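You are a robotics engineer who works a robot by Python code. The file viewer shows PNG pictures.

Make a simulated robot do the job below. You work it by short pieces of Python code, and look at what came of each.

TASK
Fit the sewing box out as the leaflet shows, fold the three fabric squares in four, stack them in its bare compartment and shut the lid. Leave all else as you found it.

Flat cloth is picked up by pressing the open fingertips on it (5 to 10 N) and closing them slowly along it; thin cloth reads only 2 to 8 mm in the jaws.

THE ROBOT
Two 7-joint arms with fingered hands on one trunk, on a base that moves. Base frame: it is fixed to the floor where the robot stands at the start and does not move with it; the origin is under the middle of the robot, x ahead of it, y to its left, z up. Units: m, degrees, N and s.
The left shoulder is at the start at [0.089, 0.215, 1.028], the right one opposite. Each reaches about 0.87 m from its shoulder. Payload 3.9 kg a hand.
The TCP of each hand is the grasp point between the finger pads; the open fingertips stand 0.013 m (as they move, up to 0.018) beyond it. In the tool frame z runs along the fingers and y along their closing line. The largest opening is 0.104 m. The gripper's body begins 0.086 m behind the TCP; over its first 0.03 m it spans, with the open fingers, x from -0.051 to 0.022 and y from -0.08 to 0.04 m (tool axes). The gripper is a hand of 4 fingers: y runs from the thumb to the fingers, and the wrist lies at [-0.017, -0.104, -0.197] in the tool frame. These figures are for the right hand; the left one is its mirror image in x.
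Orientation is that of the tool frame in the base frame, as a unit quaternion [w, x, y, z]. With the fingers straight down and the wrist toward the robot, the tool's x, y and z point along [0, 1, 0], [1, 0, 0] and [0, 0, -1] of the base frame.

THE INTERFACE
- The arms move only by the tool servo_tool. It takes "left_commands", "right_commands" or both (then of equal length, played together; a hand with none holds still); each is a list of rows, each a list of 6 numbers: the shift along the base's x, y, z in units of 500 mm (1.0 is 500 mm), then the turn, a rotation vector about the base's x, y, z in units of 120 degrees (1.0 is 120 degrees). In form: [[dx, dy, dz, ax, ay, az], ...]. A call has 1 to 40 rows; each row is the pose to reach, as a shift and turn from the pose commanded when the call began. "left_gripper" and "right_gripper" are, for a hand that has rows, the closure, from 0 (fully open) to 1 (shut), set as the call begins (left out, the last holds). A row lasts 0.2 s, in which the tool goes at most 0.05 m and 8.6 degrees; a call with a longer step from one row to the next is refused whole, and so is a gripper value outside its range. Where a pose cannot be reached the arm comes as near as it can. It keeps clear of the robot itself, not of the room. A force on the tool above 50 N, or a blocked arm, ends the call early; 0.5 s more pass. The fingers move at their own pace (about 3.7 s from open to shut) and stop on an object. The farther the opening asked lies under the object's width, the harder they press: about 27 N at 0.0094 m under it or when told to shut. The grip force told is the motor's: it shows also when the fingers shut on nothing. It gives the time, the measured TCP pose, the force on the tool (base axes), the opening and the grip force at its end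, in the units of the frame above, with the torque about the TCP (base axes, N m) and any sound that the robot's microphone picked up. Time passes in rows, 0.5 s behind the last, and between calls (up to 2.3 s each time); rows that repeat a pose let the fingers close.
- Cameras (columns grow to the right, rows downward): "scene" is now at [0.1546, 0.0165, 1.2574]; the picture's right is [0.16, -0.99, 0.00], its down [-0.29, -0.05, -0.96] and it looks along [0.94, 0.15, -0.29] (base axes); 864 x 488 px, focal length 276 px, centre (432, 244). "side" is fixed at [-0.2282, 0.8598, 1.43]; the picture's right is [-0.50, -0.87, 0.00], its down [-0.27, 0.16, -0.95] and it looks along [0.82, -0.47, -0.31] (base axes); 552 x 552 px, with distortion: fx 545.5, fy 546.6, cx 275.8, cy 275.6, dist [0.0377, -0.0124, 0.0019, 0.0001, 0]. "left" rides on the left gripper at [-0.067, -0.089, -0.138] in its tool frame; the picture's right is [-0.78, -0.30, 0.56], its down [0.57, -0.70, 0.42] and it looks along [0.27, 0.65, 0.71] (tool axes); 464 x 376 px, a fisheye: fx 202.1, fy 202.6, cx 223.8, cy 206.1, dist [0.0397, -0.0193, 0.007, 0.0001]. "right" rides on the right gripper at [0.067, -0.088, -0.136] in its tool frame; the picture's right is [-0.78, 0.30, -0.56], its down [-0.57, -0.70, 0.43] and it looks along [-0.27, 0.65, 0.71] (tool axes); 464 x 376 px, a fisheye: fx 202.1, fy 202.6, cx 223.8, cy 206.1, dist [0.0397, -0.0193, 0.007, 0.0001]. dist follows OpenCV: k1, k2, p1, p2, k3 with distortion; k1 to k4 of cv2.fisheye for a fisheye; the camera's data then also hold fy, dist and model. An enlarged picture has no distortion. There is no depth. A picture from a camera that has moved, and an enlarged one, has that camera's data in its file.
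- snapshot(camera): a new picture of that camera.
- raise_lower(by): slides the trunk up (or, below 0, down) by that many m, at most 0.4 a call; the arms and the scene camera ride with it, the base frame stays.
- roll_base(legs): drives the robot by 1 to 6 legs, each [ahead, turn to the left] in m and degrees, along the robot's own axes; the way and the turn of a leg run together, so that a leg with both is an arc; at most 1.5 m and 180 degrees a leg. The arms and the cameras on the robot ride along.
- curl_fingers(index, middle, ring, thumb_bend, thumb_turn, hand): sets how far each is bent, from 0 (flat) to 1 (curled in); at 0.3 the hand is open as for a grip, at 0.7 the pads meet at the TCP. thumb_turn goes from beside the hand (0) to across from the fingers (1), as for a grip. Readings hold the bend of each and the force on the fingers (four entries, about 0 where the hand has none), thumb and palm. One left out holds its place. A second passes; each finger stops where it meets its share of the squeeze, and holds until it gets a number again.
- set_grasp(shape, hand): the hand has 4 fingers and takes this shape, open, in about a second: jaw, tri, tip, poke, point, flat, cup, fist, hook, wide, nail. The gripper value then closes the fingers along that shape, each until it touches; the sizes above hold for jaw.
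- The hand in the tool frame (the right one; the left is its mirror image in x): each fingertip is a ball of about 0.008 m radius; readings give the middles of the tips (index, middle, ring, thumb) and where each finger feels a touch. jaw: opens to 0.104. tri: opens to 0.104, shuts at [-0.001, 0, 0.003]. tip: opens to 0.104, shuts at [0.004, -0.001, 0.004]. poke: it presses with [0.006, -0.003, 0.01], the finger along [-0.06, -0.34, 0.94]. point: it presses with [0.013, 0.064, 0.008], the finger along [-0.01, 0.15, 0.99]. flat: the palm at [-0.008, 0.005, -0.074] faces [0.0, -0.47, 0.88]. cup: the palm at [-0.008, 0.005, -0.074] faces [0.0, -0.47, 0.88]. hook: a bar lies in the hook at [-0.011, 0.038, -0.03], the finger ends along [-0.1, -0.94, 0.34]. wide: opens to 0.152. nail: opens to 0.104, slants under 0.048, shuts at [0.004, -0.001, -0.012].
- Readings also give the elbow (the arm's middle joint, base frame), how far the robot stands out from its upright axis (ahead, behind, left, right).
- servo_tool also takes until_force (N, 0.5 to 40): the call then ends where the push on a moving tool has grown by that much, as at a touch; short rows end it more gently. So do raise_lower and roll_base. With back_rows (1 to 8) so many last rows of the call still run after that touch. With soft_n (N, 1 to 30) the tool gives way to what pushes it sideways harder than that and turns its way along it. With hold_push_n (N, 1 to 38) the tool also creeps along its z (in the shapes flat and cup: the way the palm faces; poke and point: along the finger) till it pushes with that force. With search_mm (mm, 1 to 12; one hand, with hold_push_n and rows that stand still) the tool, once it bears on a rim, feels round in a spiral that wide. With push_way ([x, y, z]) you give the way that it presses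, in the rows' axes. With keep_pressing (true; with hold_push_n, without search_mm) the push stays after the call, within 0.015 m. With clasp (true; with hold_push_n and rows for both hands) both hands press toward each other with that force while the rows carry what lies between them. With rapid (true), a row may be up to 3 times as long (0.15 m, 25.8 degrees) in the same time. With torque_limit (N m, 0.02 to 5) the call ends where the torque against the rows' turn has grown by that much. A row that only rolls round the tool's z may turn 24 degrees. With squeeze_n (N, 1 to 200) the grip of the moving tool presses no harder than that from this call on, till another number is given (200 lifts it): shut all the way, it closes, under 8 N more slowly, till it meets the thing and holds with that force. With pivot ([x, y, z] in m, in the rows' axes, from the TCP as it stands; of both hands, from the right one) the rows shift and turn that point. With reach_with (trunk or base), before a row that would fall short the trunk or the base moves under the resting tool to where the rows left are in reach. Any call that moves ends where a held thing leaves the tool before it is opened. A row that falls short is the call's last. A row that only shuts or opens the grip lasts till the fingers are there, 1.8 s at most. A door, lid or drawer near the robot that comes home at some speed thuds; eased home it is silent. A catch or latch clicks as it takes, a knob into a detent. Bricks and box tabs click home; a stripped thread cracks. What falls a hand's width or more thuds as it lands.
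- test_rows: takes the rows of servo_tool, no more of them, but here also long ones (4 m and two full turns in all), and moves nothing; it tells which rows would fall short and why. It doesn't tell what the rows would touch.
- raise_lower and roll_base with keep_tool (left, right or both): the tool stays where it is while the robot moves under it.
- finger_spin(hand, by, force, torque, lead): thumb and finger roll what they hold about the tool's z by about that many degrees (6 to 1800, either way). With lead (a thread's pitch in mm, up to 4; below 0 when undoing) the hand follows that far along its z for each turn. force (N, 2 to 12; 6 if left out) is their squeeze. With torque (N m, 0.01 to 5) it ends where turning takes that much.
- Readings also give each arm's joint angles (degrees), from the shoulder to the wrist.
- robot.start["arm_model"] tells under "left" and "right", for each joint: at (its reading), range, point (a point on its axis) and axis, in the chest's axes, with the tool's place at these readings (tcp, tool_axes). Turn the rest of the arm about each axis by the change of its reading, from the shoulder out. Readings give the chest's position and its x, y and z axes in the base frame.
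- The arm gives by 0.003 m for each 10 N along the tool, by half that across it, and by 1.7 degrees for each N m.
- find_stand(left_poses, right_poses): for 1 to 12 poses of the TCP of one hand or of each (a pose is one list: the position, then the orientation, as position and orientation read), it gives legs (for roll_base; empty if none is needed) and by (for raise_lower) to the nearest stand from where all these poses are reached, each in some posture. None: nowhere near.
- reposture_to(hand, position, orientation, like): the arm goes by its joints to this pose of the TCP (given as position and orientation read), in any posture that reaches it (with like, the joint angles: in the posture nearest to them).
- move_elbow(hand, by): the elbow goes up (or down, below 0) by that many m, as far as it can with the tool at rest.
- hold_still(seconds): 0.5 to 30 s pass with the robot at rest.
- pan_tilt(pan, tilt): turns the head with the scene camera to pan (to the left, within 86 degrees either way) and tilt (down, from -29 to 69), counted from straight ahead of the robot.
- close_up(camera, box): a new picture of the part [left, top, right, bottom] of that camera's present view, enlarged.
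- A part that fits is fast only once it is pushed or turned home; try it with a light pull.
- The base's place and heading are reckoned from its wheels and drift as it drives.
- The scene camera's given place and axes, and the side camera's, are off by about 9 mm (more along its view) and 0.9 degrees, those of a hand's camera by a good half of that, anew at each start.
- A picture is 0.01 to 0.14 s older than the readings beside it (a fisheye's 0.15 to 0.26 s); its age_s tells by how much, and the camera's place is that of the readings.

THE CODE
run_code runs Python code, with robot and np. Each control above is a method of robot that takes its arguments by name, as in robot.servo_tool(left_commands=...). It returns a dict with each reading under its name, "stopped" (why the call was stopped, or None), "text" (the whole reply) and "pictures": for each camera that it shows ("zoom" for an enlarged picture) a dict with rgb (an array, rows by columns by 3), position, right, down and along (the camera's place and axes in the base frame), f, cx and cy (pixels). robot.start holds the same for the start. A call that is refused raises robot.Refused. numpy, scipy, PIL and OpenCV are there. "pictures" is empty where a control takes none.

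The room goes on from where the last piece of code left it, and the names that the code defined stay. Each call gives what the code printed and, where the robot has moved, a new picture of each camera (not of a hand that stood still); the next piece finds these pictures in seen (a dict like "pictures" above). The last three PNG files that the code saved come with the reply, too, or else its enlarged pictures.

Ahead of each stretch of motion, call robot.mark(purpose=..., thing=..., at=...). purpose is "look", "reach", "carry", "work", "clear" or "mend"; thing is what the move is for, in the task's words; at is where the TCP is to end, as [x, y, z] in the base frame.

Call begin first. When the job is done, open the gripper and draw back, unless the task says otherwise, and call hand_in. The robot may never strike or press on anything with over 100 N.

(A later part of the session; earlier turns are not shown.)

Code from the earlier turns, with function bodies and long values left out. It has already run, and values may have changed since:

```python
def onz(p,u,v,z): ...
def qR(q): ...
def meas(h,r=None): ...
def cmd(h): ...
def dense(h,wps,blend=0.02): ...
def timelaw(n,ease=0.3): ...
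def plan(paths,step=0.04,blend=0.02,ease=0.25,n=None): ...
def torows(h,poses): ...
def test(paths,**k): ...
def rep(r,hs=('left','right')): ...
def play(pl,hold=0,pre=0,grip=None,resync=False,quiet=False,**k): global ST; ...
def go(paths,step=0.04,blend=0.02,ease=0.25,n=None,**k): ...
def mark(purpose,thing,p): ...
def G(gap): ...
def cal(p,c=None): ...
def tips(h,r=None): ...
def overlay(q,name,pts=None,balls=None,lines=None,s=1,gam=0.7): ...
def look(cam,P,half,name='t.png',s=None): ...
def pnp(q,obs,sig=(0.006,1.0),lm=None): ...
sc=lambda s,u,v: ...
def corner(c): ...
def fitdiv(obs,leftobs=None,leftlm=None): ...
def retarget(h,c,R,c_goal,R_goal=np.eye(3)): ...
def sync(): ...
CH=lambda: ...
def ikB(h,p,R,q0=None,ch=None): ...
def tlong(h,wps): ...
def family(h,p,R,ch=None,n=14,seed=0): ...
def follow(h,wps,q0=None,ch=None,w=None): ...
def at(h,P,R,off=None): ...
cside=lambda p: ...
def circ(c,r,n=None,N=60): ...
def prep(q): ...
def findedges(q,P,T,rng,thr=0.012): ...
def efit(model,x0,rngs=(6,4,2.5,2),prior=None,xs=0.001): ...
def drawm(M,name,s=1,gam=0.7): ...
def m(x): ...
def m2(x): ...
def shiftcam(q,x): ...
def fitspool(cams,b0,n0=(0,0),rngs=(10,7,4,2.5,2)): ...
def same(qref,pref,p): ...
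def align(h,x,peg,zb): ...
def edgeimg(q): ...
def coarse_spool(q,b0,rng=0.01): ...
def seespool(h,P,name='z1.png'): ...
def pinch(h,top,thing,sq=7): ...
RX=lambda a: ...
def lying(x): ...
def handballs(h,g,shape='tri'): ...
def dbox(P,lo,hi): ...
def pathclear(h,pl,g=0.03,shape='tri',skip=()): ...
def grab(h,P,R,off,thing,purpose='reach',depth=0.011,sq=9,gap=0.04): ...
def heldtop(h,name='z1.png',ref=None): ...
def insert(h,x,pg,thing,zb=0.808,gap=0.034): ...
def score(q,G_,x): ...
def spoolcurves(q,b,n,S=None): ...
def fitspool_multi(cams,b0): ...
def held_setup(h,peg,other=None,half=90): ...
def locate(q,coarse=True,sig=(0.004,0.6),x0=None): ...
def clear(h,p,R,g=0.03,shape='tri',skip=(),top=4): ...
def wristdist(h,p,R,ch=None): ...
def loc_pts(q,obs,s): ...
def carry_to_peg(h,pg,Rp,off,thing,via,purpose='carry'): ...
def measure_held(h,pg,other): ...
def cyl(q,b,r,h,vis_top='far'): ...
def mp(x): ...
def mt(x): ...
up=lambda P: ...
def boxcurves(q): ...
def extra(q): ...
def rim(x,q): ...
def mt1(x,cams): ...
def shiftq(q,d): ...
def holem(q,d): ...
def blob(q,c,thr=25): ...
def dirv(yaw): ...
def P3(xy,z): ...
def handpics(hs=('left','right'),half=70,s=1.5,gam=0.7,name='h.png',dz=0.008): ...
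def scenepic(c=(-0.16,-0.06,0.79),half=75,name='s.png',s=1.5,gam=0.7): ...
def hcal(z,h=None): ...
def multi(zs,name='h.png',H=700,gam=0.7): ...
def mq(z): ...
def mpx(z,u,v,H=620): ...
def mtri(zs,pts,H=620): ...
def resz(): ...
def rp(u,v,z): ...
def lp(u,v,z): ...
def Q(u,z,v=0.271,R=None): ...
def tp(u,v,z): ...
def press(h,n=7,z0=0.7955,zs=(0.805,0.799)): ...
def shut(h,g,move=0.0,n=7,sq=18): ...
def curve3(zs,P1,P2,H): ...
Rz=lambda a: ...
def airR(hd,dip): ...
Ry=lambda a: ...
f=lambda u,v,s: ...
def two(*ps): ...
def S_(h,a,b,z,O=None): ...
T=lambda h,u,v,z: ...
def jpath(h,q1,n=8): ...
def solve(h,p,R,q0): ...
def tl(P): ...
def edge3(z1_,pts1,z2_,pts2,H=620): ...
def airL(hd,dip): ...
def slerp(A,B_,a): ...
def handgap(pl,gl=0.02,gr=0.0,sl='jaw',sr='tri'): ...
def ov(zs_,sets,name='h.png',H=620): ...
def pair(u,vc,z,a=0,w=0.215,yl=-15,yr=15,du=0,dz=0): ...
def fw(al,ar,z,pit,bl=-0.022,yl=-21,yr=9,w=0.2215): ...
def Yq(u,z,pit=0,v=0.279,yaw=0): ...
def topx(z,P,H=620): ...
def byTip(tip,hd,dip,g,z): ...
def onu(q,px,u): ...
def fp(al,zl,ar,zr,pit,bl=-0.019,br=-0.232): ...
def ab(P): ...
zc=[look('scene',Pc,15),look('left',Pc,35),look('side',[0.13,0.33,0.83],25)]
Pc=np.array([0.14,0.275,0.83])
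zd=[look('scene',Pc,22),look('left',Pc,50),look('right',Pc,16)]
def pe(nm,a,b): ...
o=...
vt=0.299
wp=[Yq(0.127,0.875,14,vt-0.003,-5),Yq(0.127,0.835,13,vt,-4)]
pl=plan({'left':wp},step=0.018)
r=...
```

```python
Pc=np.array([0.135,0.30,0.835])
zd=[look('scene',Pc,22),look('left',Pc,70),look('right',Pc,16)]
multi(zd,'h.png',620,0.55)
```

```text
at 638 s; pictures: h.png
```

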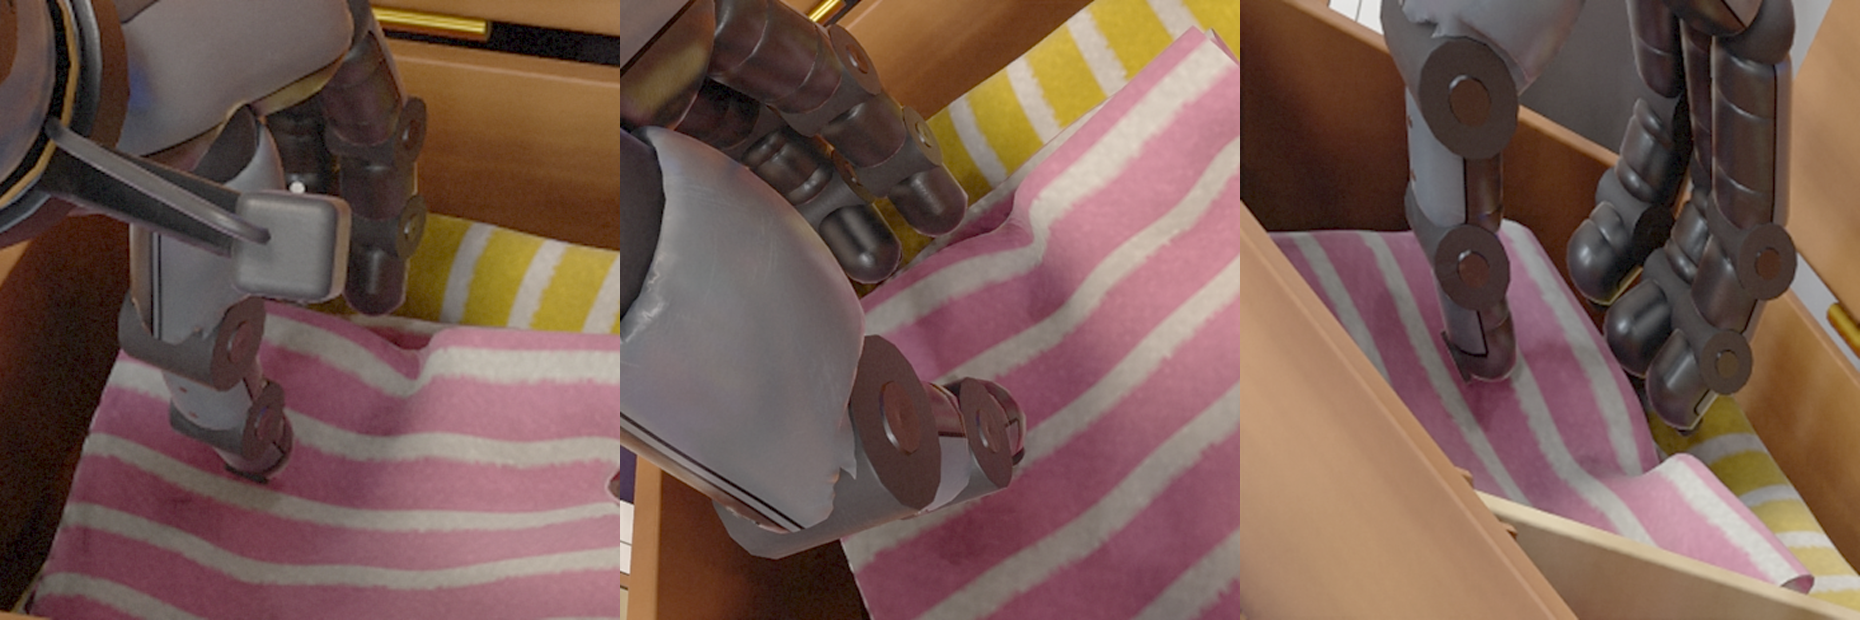

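```python
print('idx',mtri(zd,[None,(938,205),(1680,392)]),mtri(zd,[(375,288),(938,205),(1680,392)]))
print('mid',mtri(zd,[None,(868,250),(1637,335)]))
print('th',mtri(zd,[(262,450),(1000,425),(1490,350)]),mtri(zd,[None,(1000,425),(1490,350)]))
def pe2(nm,a,b): print(nm,[(P.round(3).tolist(),round(float(e)*1000,1)) for P,e in edge3(zd[1],a,zd[2],b)])
pe2('stripe1',[(870,325),(920,295),(970,277),(1025,258)],[(1512,235),(1560,290),(1600,360),(1622,430),(1635,470)])
pe2('nose',[(868,297),(910,268),(960,242),(1010,226)],[(1530,230),(1575,290),(1615,350),(1645,410),(1656,465)])
pe2('stripe2',[(960,385),(1020,345),(1070,305)],[(1505,350),(1530,400),(1560,450),(1600,490),(1640,540)])
```

```text
idx (array([0.1508, 0.2856, 0.8392]), array([3.3, 3.3])) (array([0.1493, 0.2864, 0.8378]), array([4.4, 1.1, 5.5]))
mid (array([0.1516, 0.3055, 0.8402]), array([3.1, 3.1]))
th (array([0.0993, 0.2958, 0.8271]), array([5.2, 1.2, 5.6])) (array([0.0984, 0.292 , 0.8308]), array([2.8, 2.8]))
stripe1 [([0.118, 0.304, 0.849], 0.0), ([0.114, 0.291, 0.85], 0.0), ([0.109, 0.28, 0.852], 0.0), ([0.103, 0.269, 0.854], 0.0)]
nose [([0.122, 0.302, 0.85], 0.0), ([0.123, 0.292, 0.849], 0.0), ([0.12, 0.28, 0.85], 0.0), ([0.112, 0.269, 0.853], 0.0)]
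stripe2 [([0.11, 0.299, 0.829], 1.1), ([0.112, 0.286, 0.826], 0.0), ([0.117, 0.274, 0.821], 0.1)]
at 638 s; pictures: none, as the robot has not moved
```

```python
rows=[Yq(0.127,0.832,13,vt,-4),Yq(0.1265,0.8315,13,vt,-4),Yq(0.126,0.8315,13,vt,-4),Yq(0.1255,0.832,13,vt,-4),Yq(0.125,0.8325,13,vt,-4),Yq(0.125,0.833,13,vt,-4),Yq(0.125,0.833,13,vt,-4),Yq(0.125,0.833,13,vt,-4)]
r=play({'left':rows},grip={'left':1},squeeze_n=9)
```

```text
t 639.5 stopped None chest [-0.6694 -0.0108  1.1538]
  left p [0.1249 0.2992 0.8329] yaw -3.8 z [ 0.226 -0.019 -0.974] off [-0.1  0.2 -0.1] F [-0.4 -0.5 -0.1] gap 0.0 grip 8.6 ff [0.0, 0.1, 0.0, 0.0, 0.1, 0.0] 
    q [46.0, 24.7, 7.2, 41.9, -146.0, 43.7, 157.7] elbow [-0.36  0.31  1.  ]
  >> left_mean force: [-0.53, -0.3, -0.03]
  >> right_mean force: [-0.25, 0.25, 0.34]
  >> left joints allow a turn about the tool's z of: [30.0, -10.0]
at 640 s; pictures: scene, left, side
```

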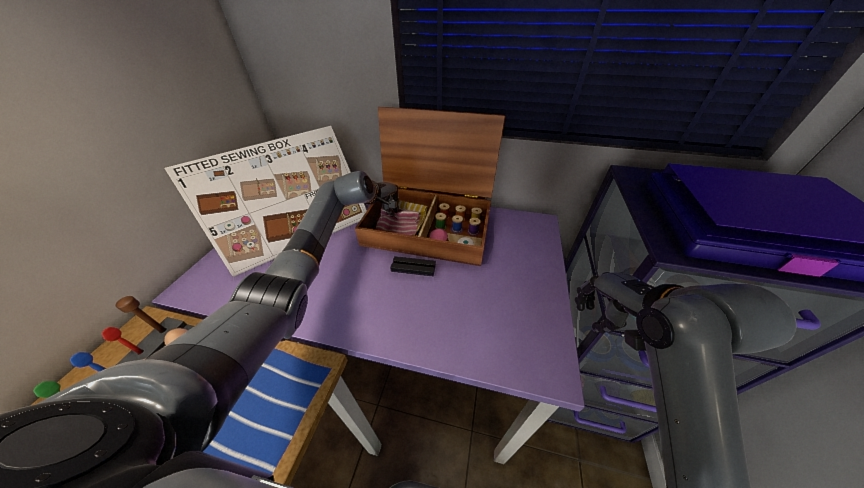

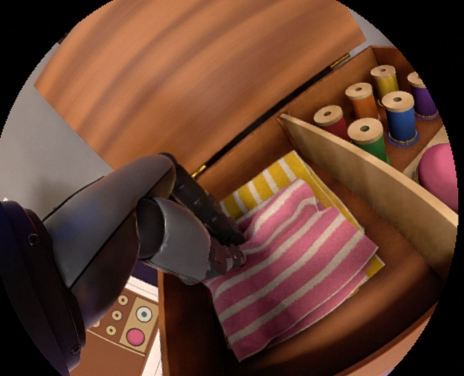

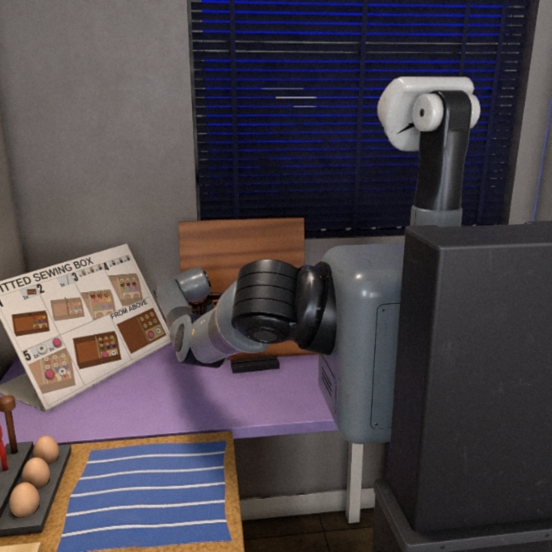

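```python
Pc=np.array([0.125,0.285,0.835])
zd=[look('scene',Pc,28),look('left',Pc,80),look('right',Pc,20)]
multi(zd,'h.png',620,0.55)
```

```text
at 640 s; pictures: h.png
```

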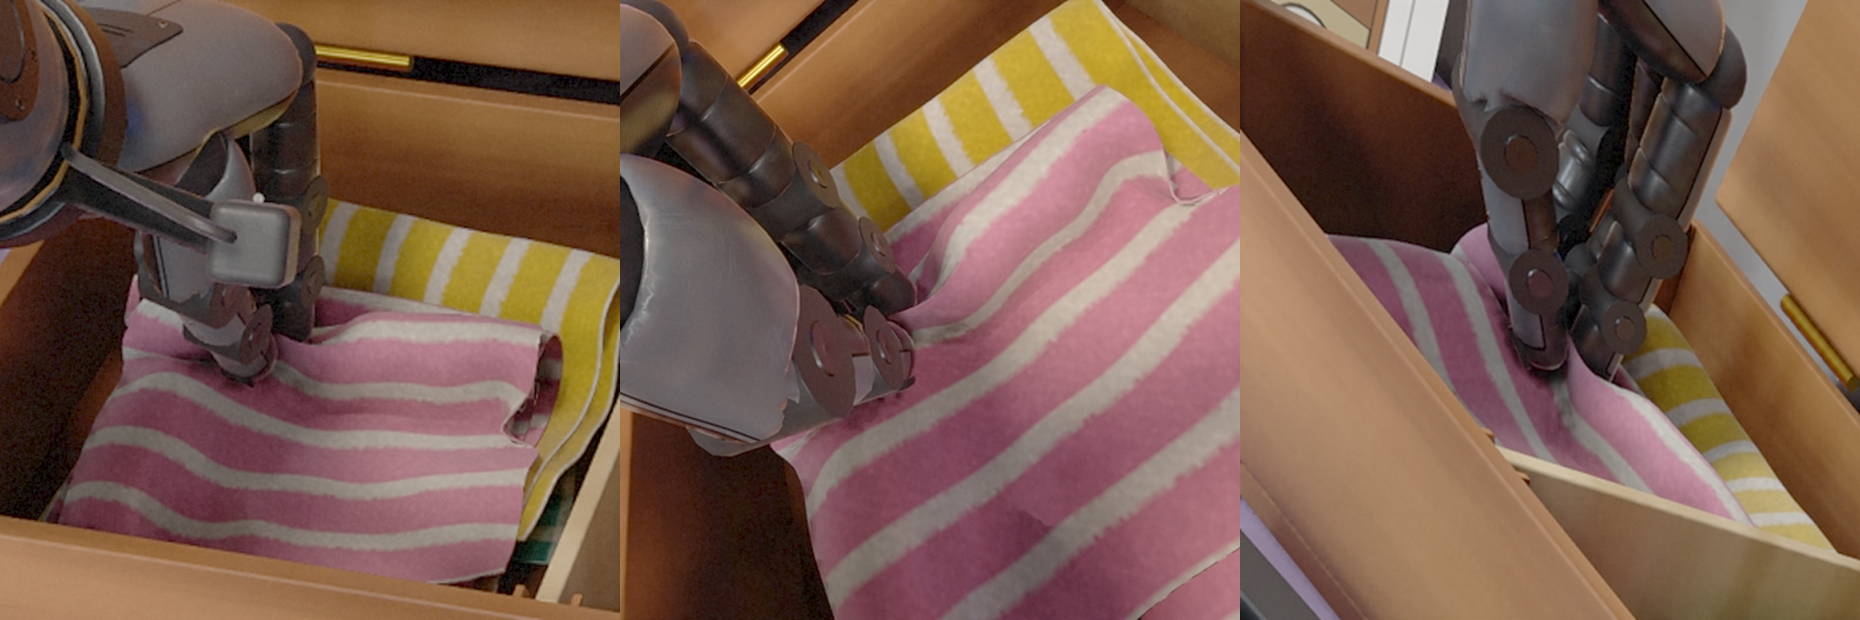

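```python
r=go({'left':[Yq(0.120,0.853,15,vt,-4),Yq(0.107,0.874,18,vt,-4)]},step=0.008,hold=2)
```

```text
t 641.8 stopped None chest [-0.6695 -0.0108  1.1527]
  left p [0.107  0.2993 0.8734] yaw -3.7 z [ 0.309 -0.024 -0.951] off [-0.   0.3 -0.6] F [-0.4 -0.5 -0.2] gap 0.0 grip 9.7 ff [0.0, 0.0, 0.0, 0.0, 0.0, 0.0] 
    q [38.2, 25.1, 8.9, 59.3, -147.0, 48.0, 161.9] elbow [-0.39  0.32  0.97]
  >> left_mean force: [-0.45, -0.39, -0.09]
  >> right_mean force: [-0.21, 0.29, 0.35]
  >> left joints allow a turn about the tool's z of: [50.0, -10.0]
at 642 s; pictures: scene, left, side
```

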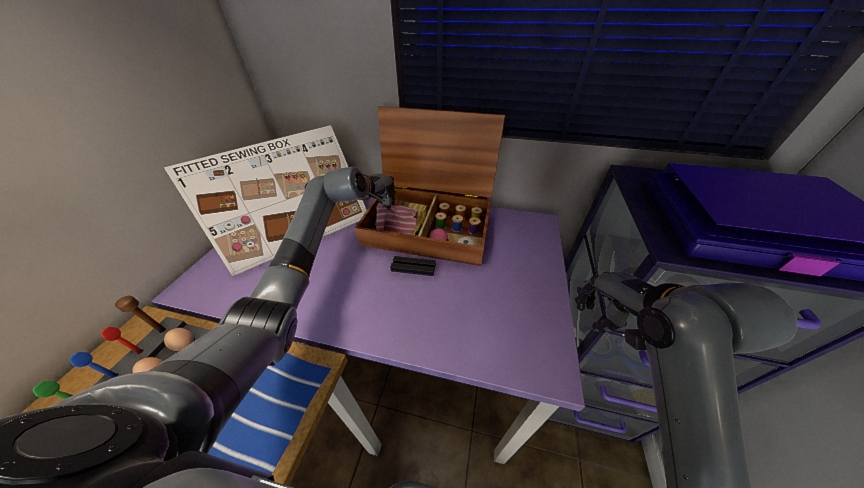

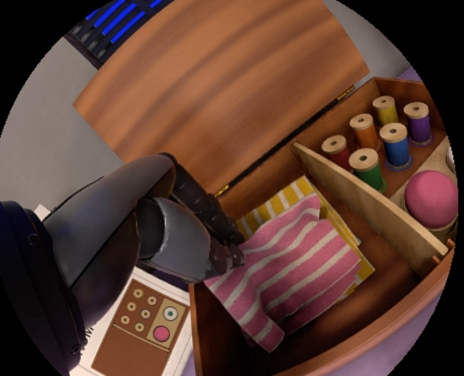

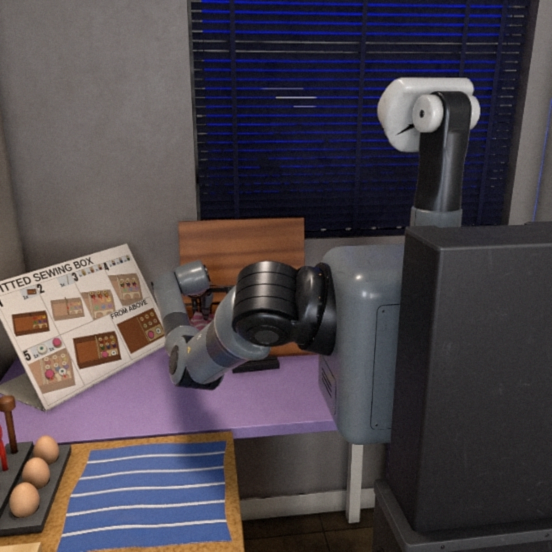

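```python
Pc=np.array([0.115,0.275,0.845])
zd=[look('scene',Pc,30),look('left',Pc,90),look('right',Pc,22)]
multi(zd,'h.png',620,0.55)
```

```text
at 642 s; pictures: h.png
```

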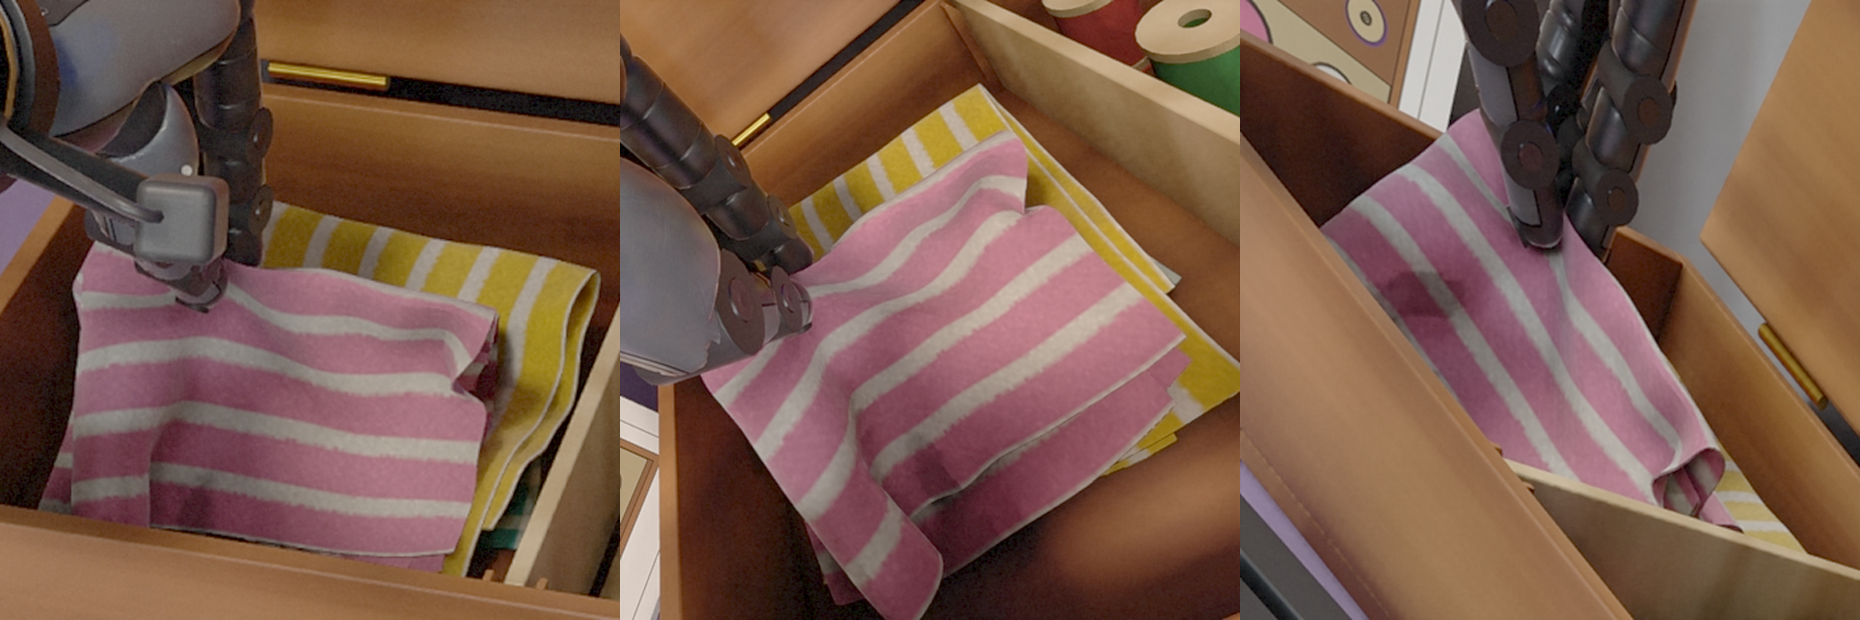

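```python
Pc=np.array([0.125,0.222,0.838])
ze=[look('scene',Pc,11),look('right',Pc,9),look('side',[0.12,0.32,0.85],22)]
multi(ze,'h.png',620,0.5)
```

```text
at 642 s; pictures: h.png
```

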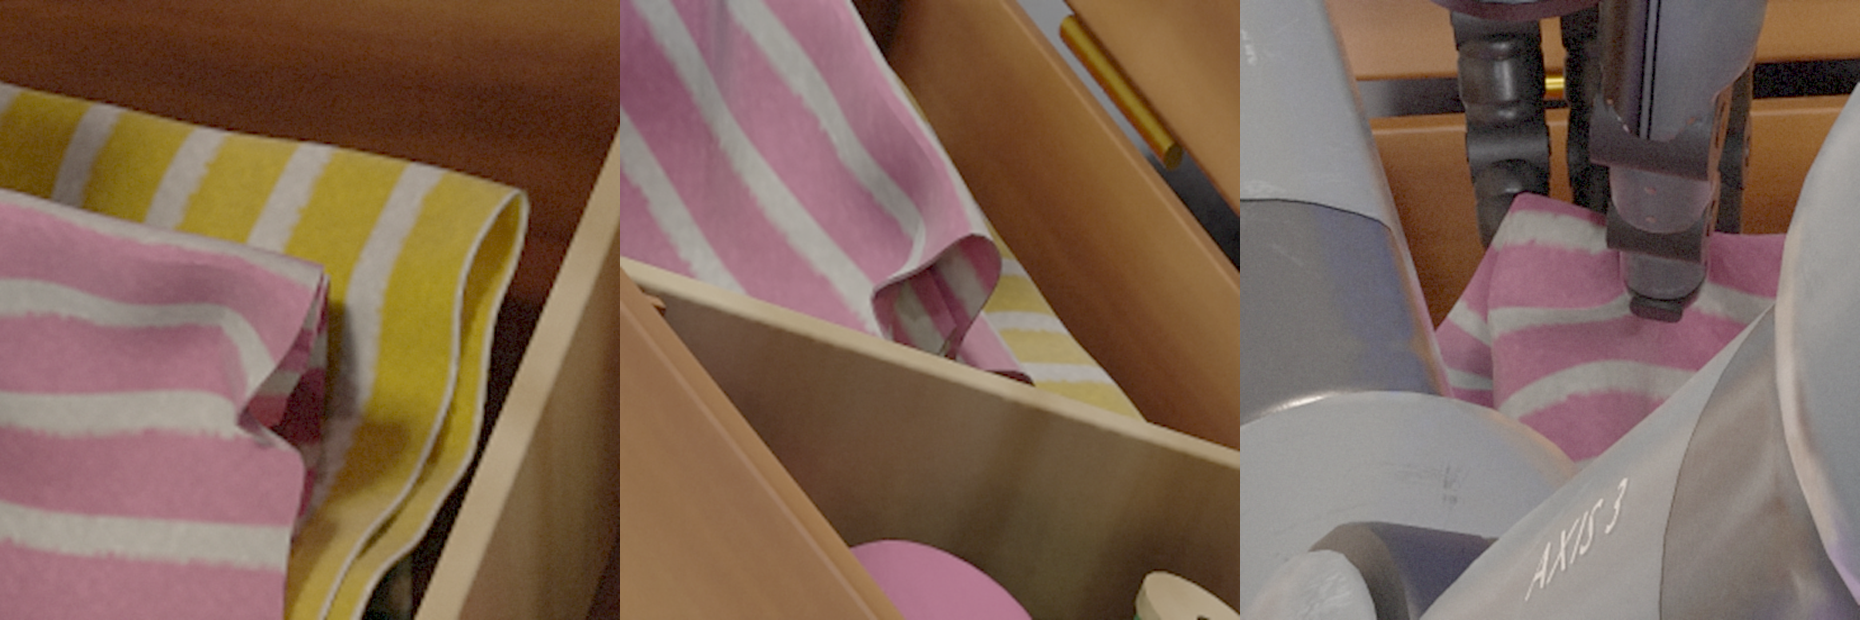

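```python
r=go({'left':[Yq(0.099,0.889,20,vt-0.002,-4)]},step=0.007,hold=2)
```

```text
t 643.1 stopped None chest [-0.6695 -0.0108  1.1527]
  left p [0.0988 0.2975 0.8883] yaw -3.8 z [ 0.34 -0.02 -0.94] off [-0.2  0.5 -0.7] F [-0.2 -0.6 -0.1] gap 0.0 grip 9.1 ff [0.1, 0.1, 0.1, 0.0, 0.0, 0.0] 
    q [35.9, 25.5, 9.0, 64.9, -147.3, 49.1, 163.7] elbow [-0.4   0.32  0.97]
  >> left_mean force: [-0.43, -0.42, -0.17]
  >> right_mean force: [-0.21, 0.25, 0.36]
  >> left joints allow a turn about the tool's z of: [60.0, -10.0]
at 643 s; pictures: scene, left, side
```

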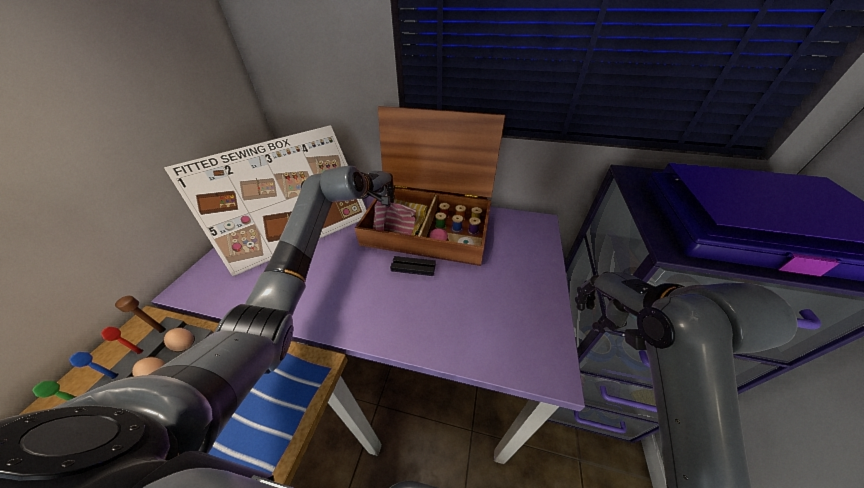

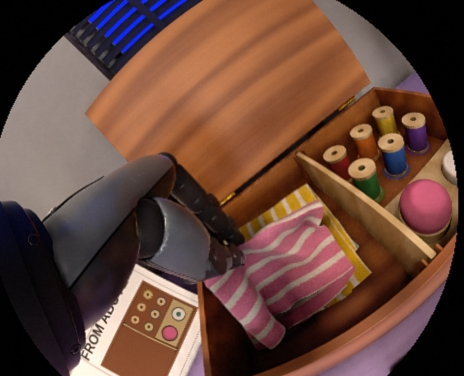

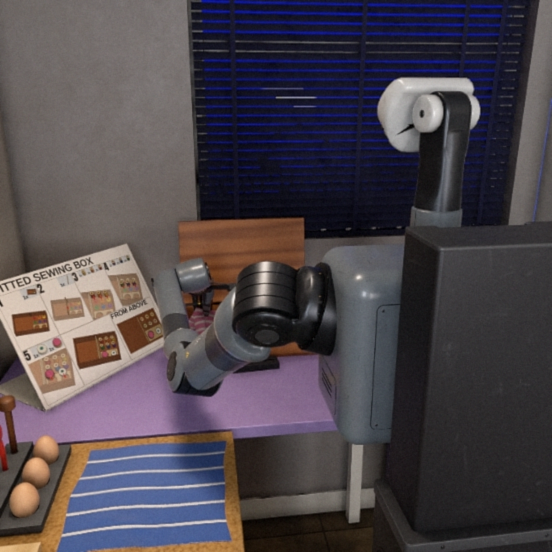

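```python
Pc=np.array([0.11,0.265,0.85])
zd=[look('scene',Pc,30),look('left',Pc,90),look('right',[0.12,0.24,0.85],14)]
multi(zd,'h.png',620,0.55)
```

```text
at 643 s; pictures: h.png
```

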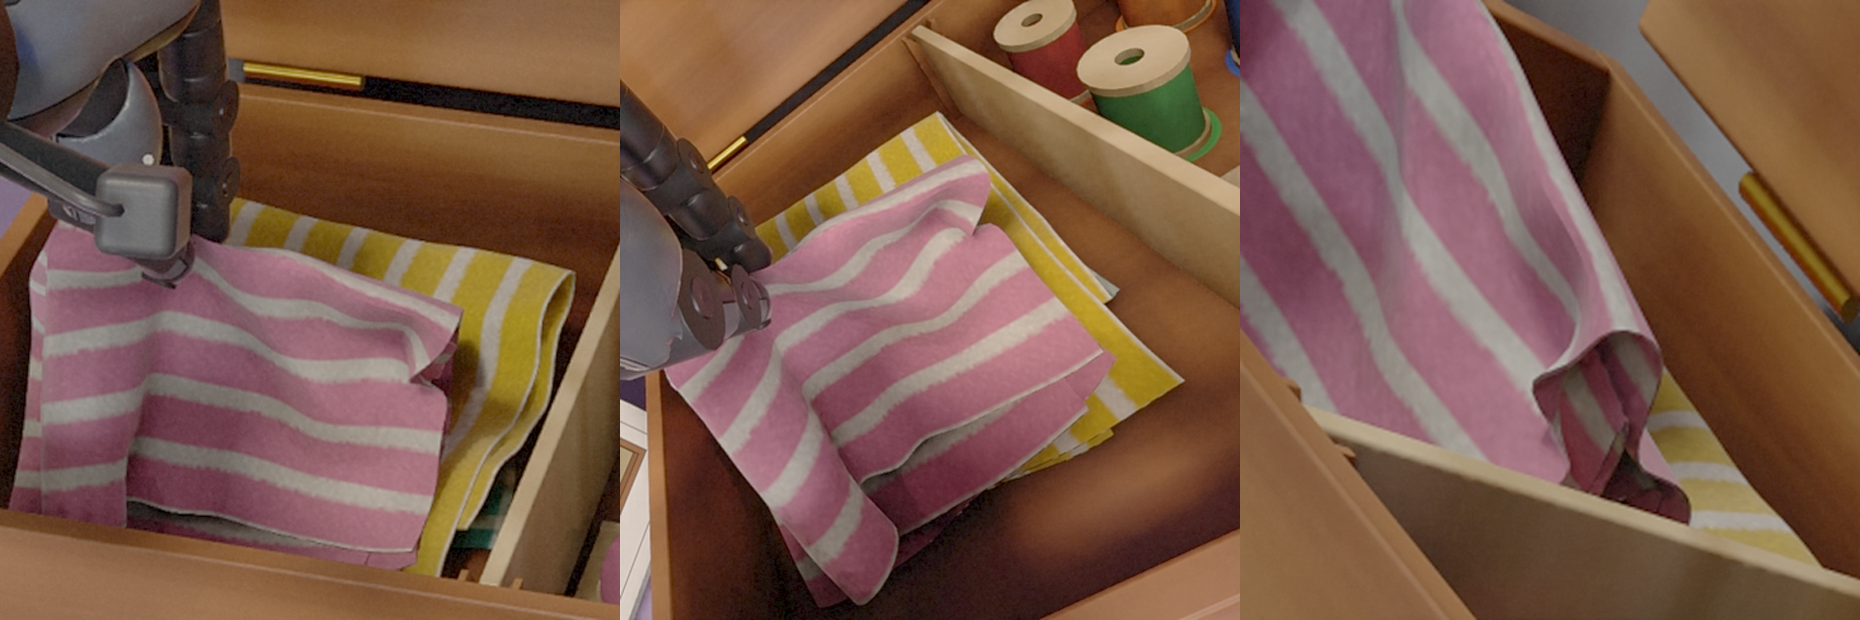

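```python
r=go({'left':[Yq(0.091,0.872,23,0.296,-4),Yq(0.091,0.858,25,0.295,-4),Yq(0.097,0.847,26,0.294,-4)]},step=0.008,blend=0.008,hold=1)
```

```text
t 644.8 stopped None chest [-0.6694 -0.0108  1.1527]
  left p [0.097  0.2942 0.8464] yaw -3.7 z [ 0.432 -0.028 -0.902] off [ 0.   0.2 -0.6] F [-0.3 -0.7  0.2] gap 0.0 grip 9.1 ff [0.0, 0.2, 0.0, 0.0, 0.0, 0.0] 
    q [30.4, 22.6, 8.9, 63.6, -143.0, 36.9, 157.8] elbow [-0.42  0.31  0.94]
  >> left joints allow a turn about the tool's z of: [70.0, -10.0]
at 645 s; pictures: scene, left, side
```

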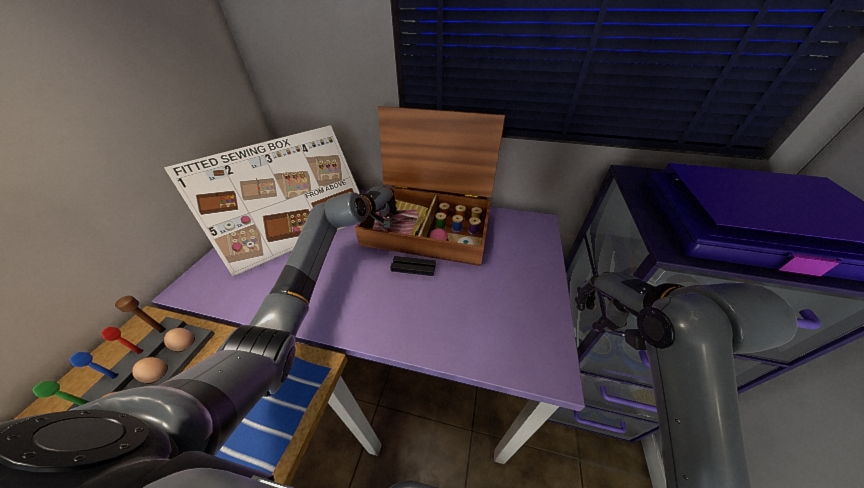

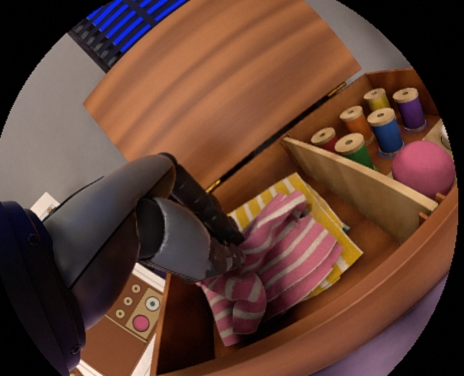

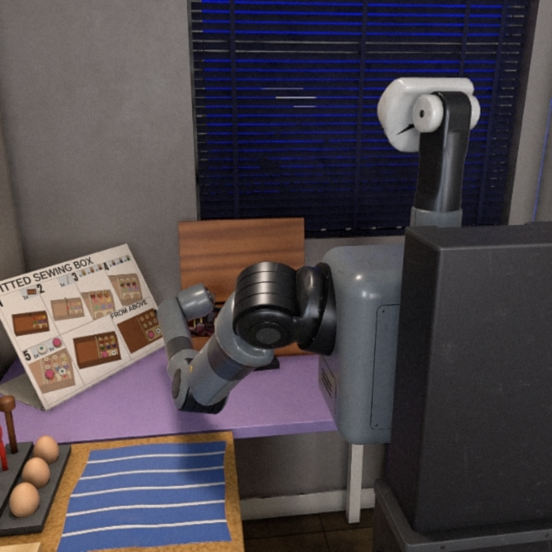

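```python
Pc=np.array([0.105,0.265,0.835])
zd=[look('scene',Pc,30),look('left',Pc,100),look('right',[0.12,0.24,0.845],14)]
multi(zd,'h.png',620,0.55)
```

```text
at 645 s; pictures: h.png
```

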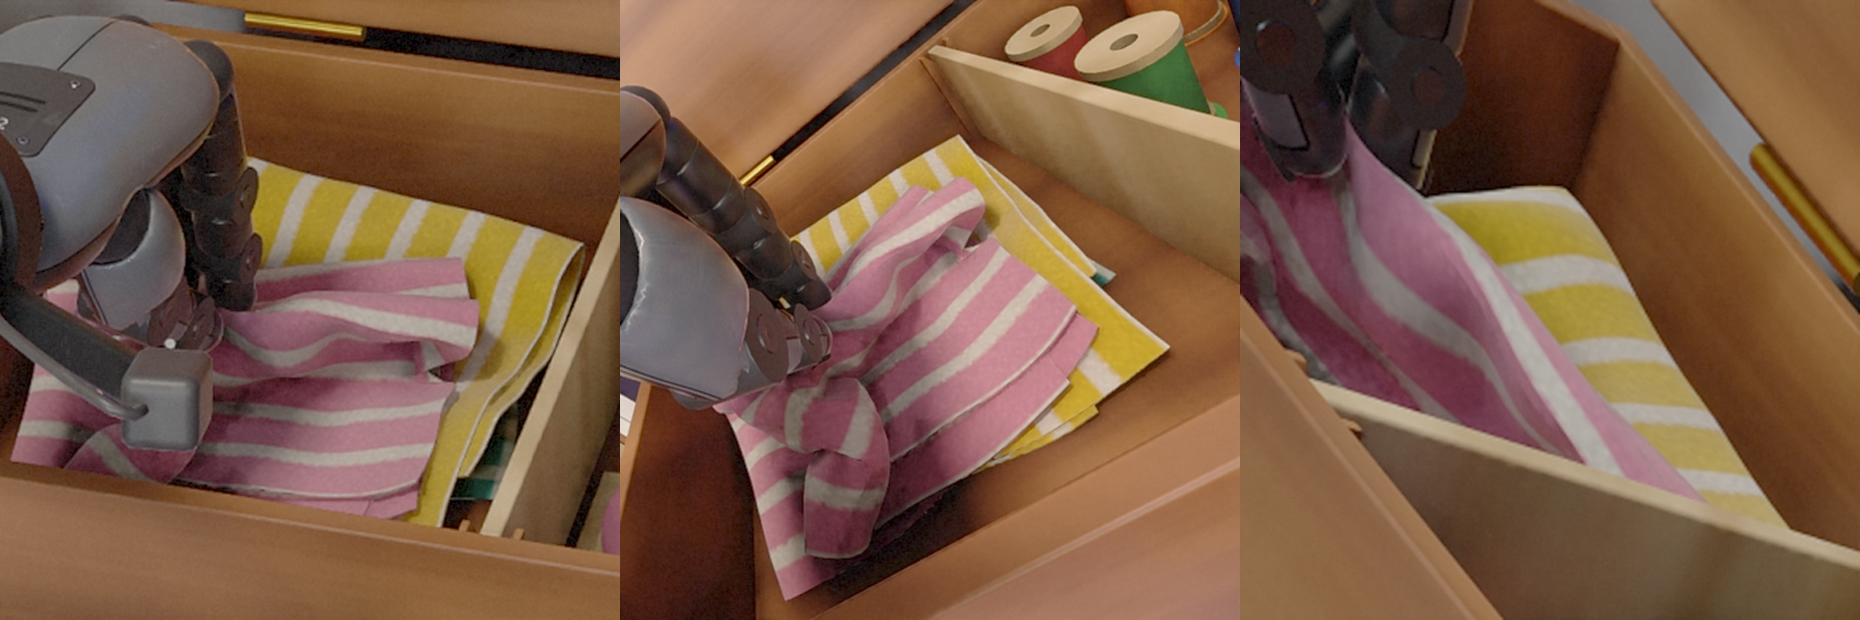

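```python
r=go({'left':[Yq(0.118,0.848,24,0.297,-4),Yq(0.140,0.850,22,0.299,-4)]},step=0.007,hold=1)
```

```text
t 647.3 stopped None chest [-0.6695 -0.0108  1.1527]
  left p [0.1399 0.2988 0.85  ] yaw -3.7 z [ 0.378 -0.029 -0.925] off [-0.1 -0.2  0. ] F [-0.4 -0.5  0.1] gap 0.0 grip 8.9 ff [0.0, 0.0, 0.0, 0.0, 0.0, 0.1] 
    q [43.0, 23.3, 9.2, 45.0, -141.3, 35.6, 152.4] elbow [-0.37  0.31  0.99]
  >> left joints allow a turn about the tool's z of: [30.0, -10.0]
at 647 s; pictures: scene, left, side
```

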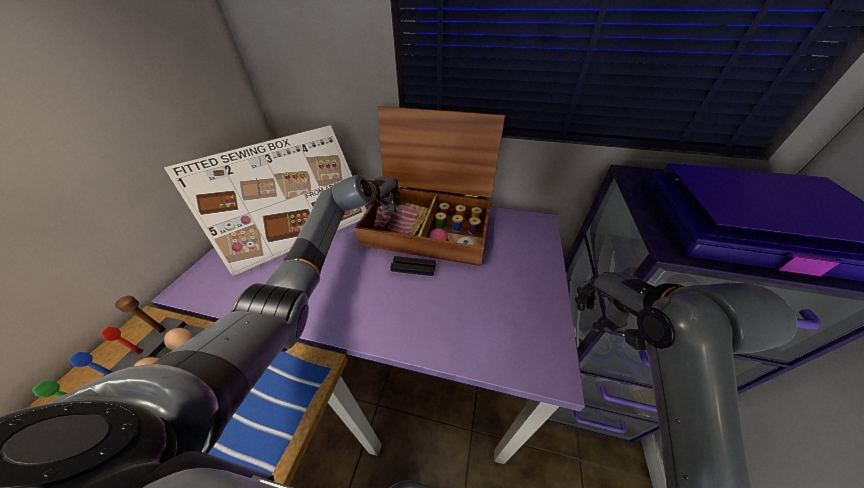

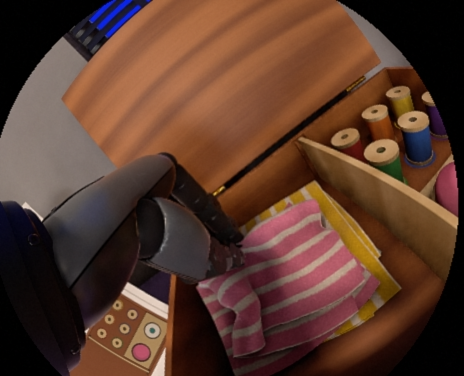

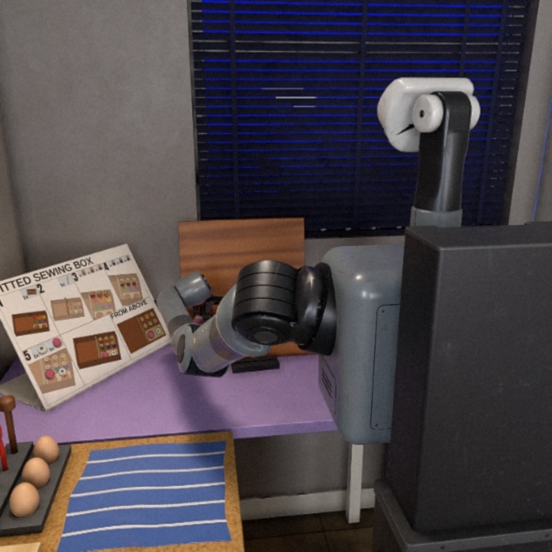

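```python
Pc=np.array([0.115,0.275,0.835])
zd=[look('scene',Pc,32),look('left',Pc,105),look('right',[0.13,0.26,0.845],18)]
multi(zd,'h.png',620,0.55)
```

```text
at 647 s; pictures: h.png
```

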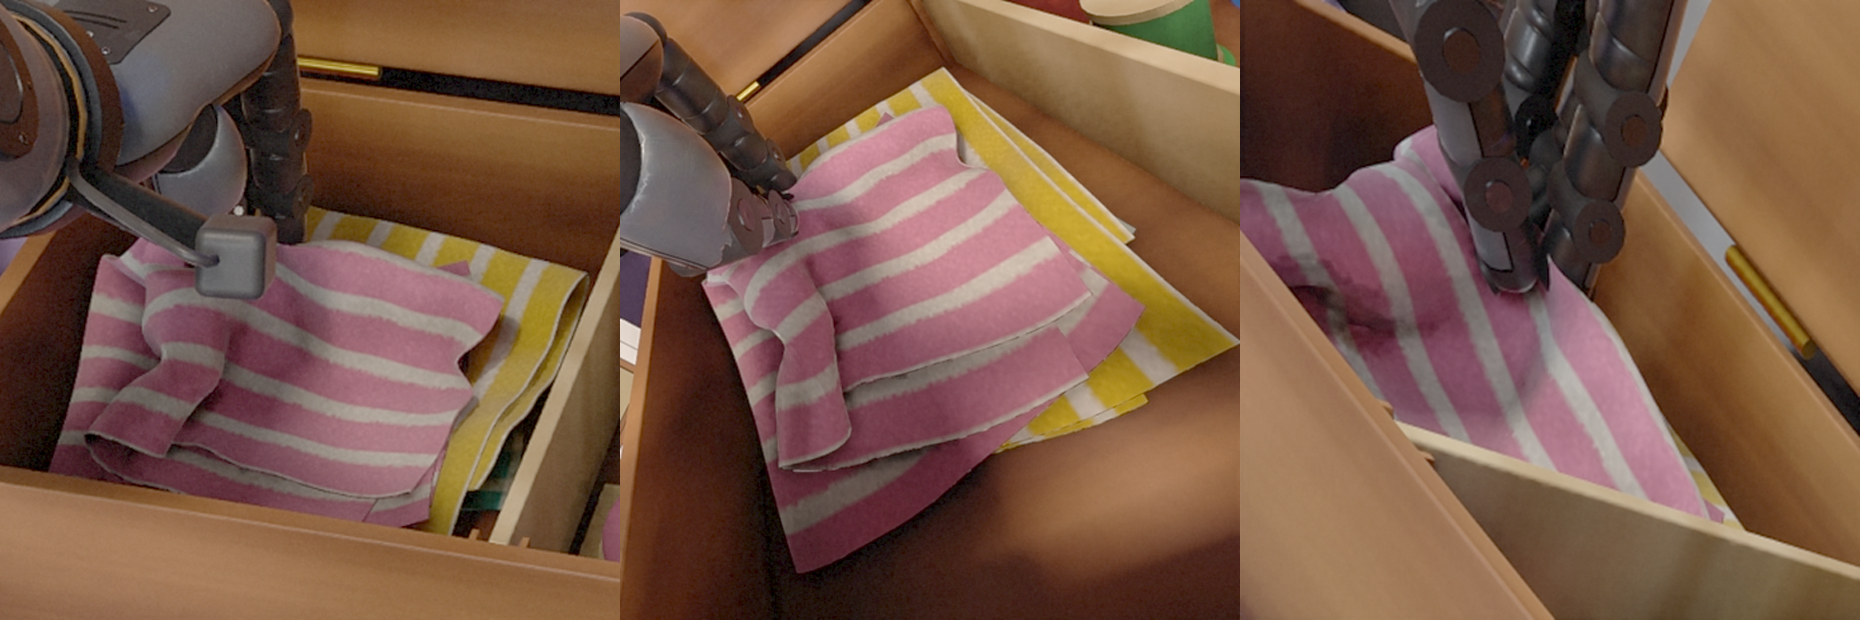

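```python
ze=[look('left',[0.07,0.235,0.815],45),look('left',[0.07,0.31,0.815],45),look('scene',[0.09,0.30,0.825],16)]
multi(ze,'h.png',620,0.45)
zf=[look('scene',[0.09,0.225,0.82],16),look('side',[0.10,0.31,0.83],25)]
multi(zf,'h2.png',620,0.5)
```

```text
at 647 s; pictures: h.png, h2.png
```

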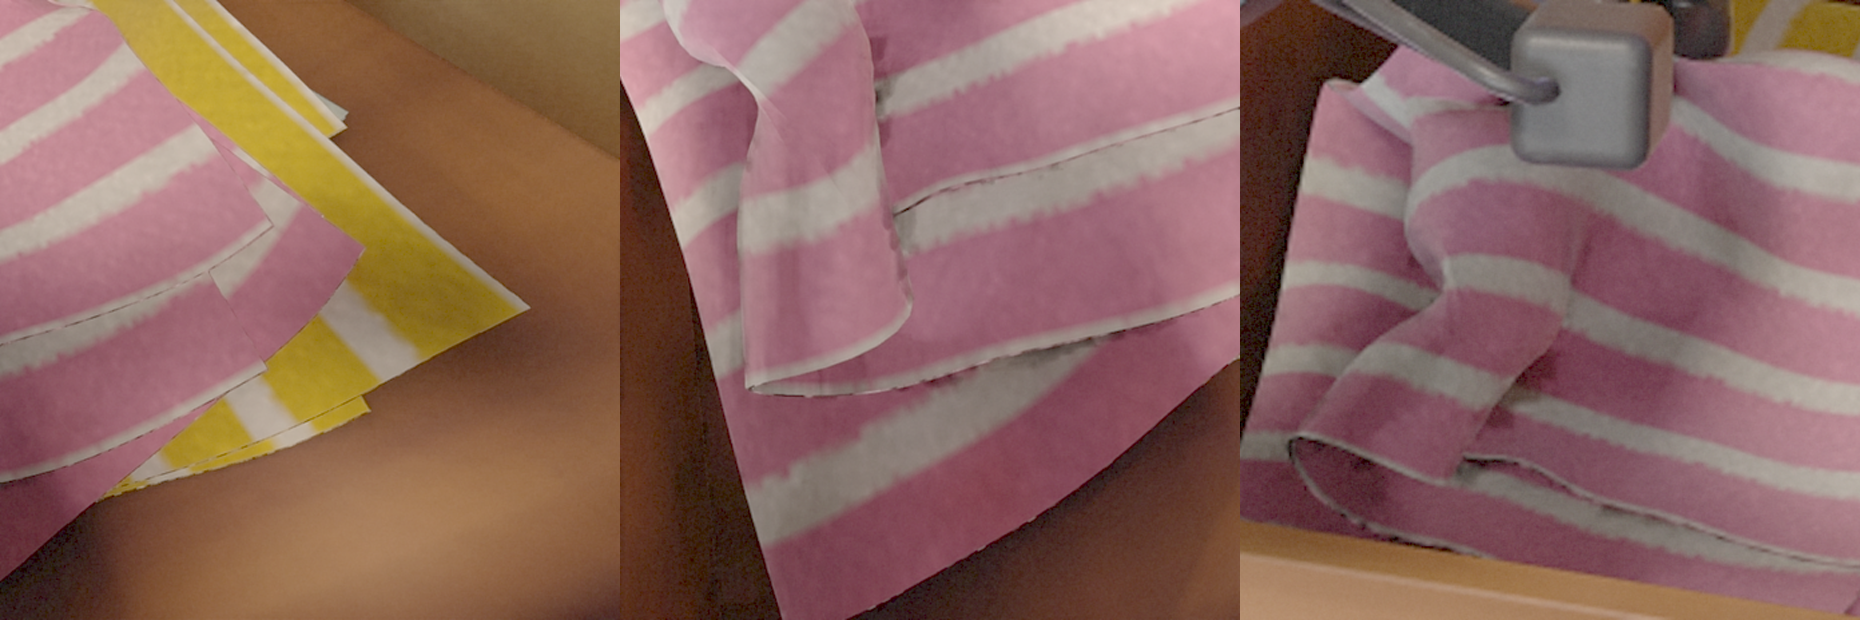

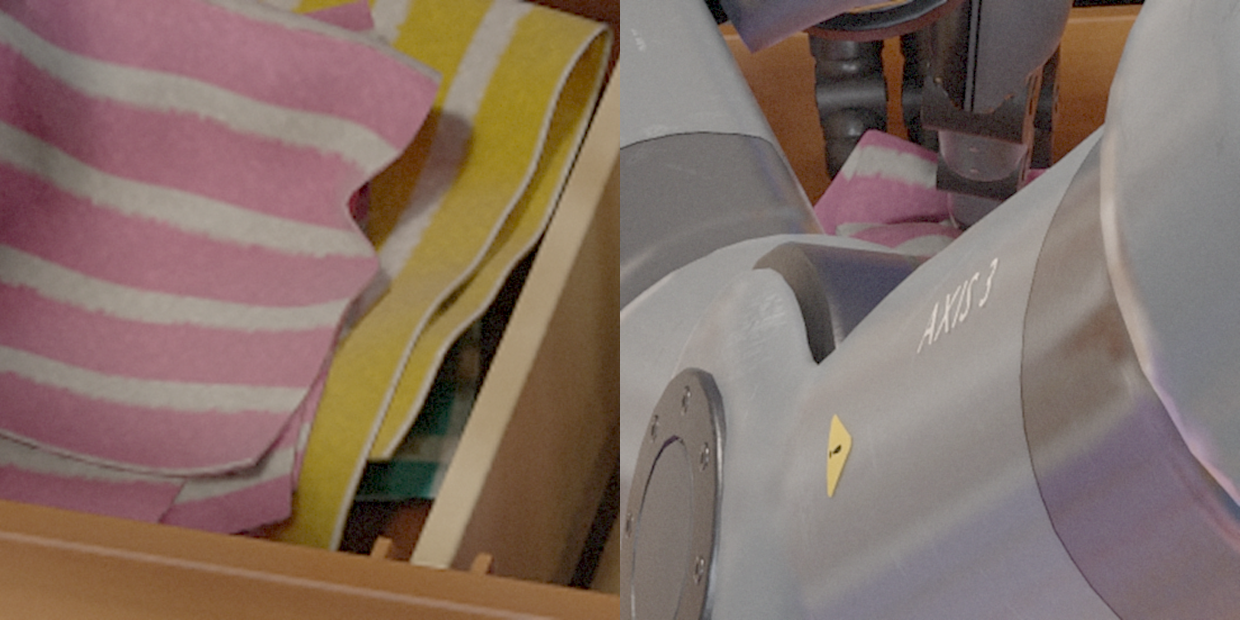

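```python
q=mq(ze[0])
for nm,a,z in [('pink L1',(272,226),0.811),('pink L2',(265,371),0.806),('pink L34',(363,248),0.806),('yel a',(528,307),0.802),('yel b',(370,410),0.795),('yel c',(365,398),0.797),('yel d',(345,128),0.80)]:
    print(nm,onz(q,*mpx(ze[0],*a),z).round(3))
q=mq(zd[1])
for nm,a,z in [('pink bottom FL',(800,572),0.80),('pink top FL',(780,465),0.815)]: print(nm,onz(q,*mpx(zd[1],*a),z).round(3))
print('yel d',mtri([zf[0],ze[0]],[(372,460),(345+620,128)]))
zg=[look('left',[0.10,0.20,0.80],40),look('scene',[0.10,0.20,0.80],12)]
multi(zg,'h.png',800,0.45)
```

```text
pink L1 [0.071 0.226 0.811]
pink L2 [0.057 0.241 0.806]
pink L34 [0.065 0.219 0.806]
yel a [0.053 0.209 0.802]
yel b [0.052 0.233 0.795]
yel c [0.053 0.232 0.797]
yel d [0.084 0.204 0.8  ]
pink bottom FL [0.047 0.34  0.8  ]
pink top FL [0.067 0.332 0.815]
yel d (array([0.0771, 0.2088, 0.806 ]), array([4., 4.]))
at 647 s; pictures: h.png
```

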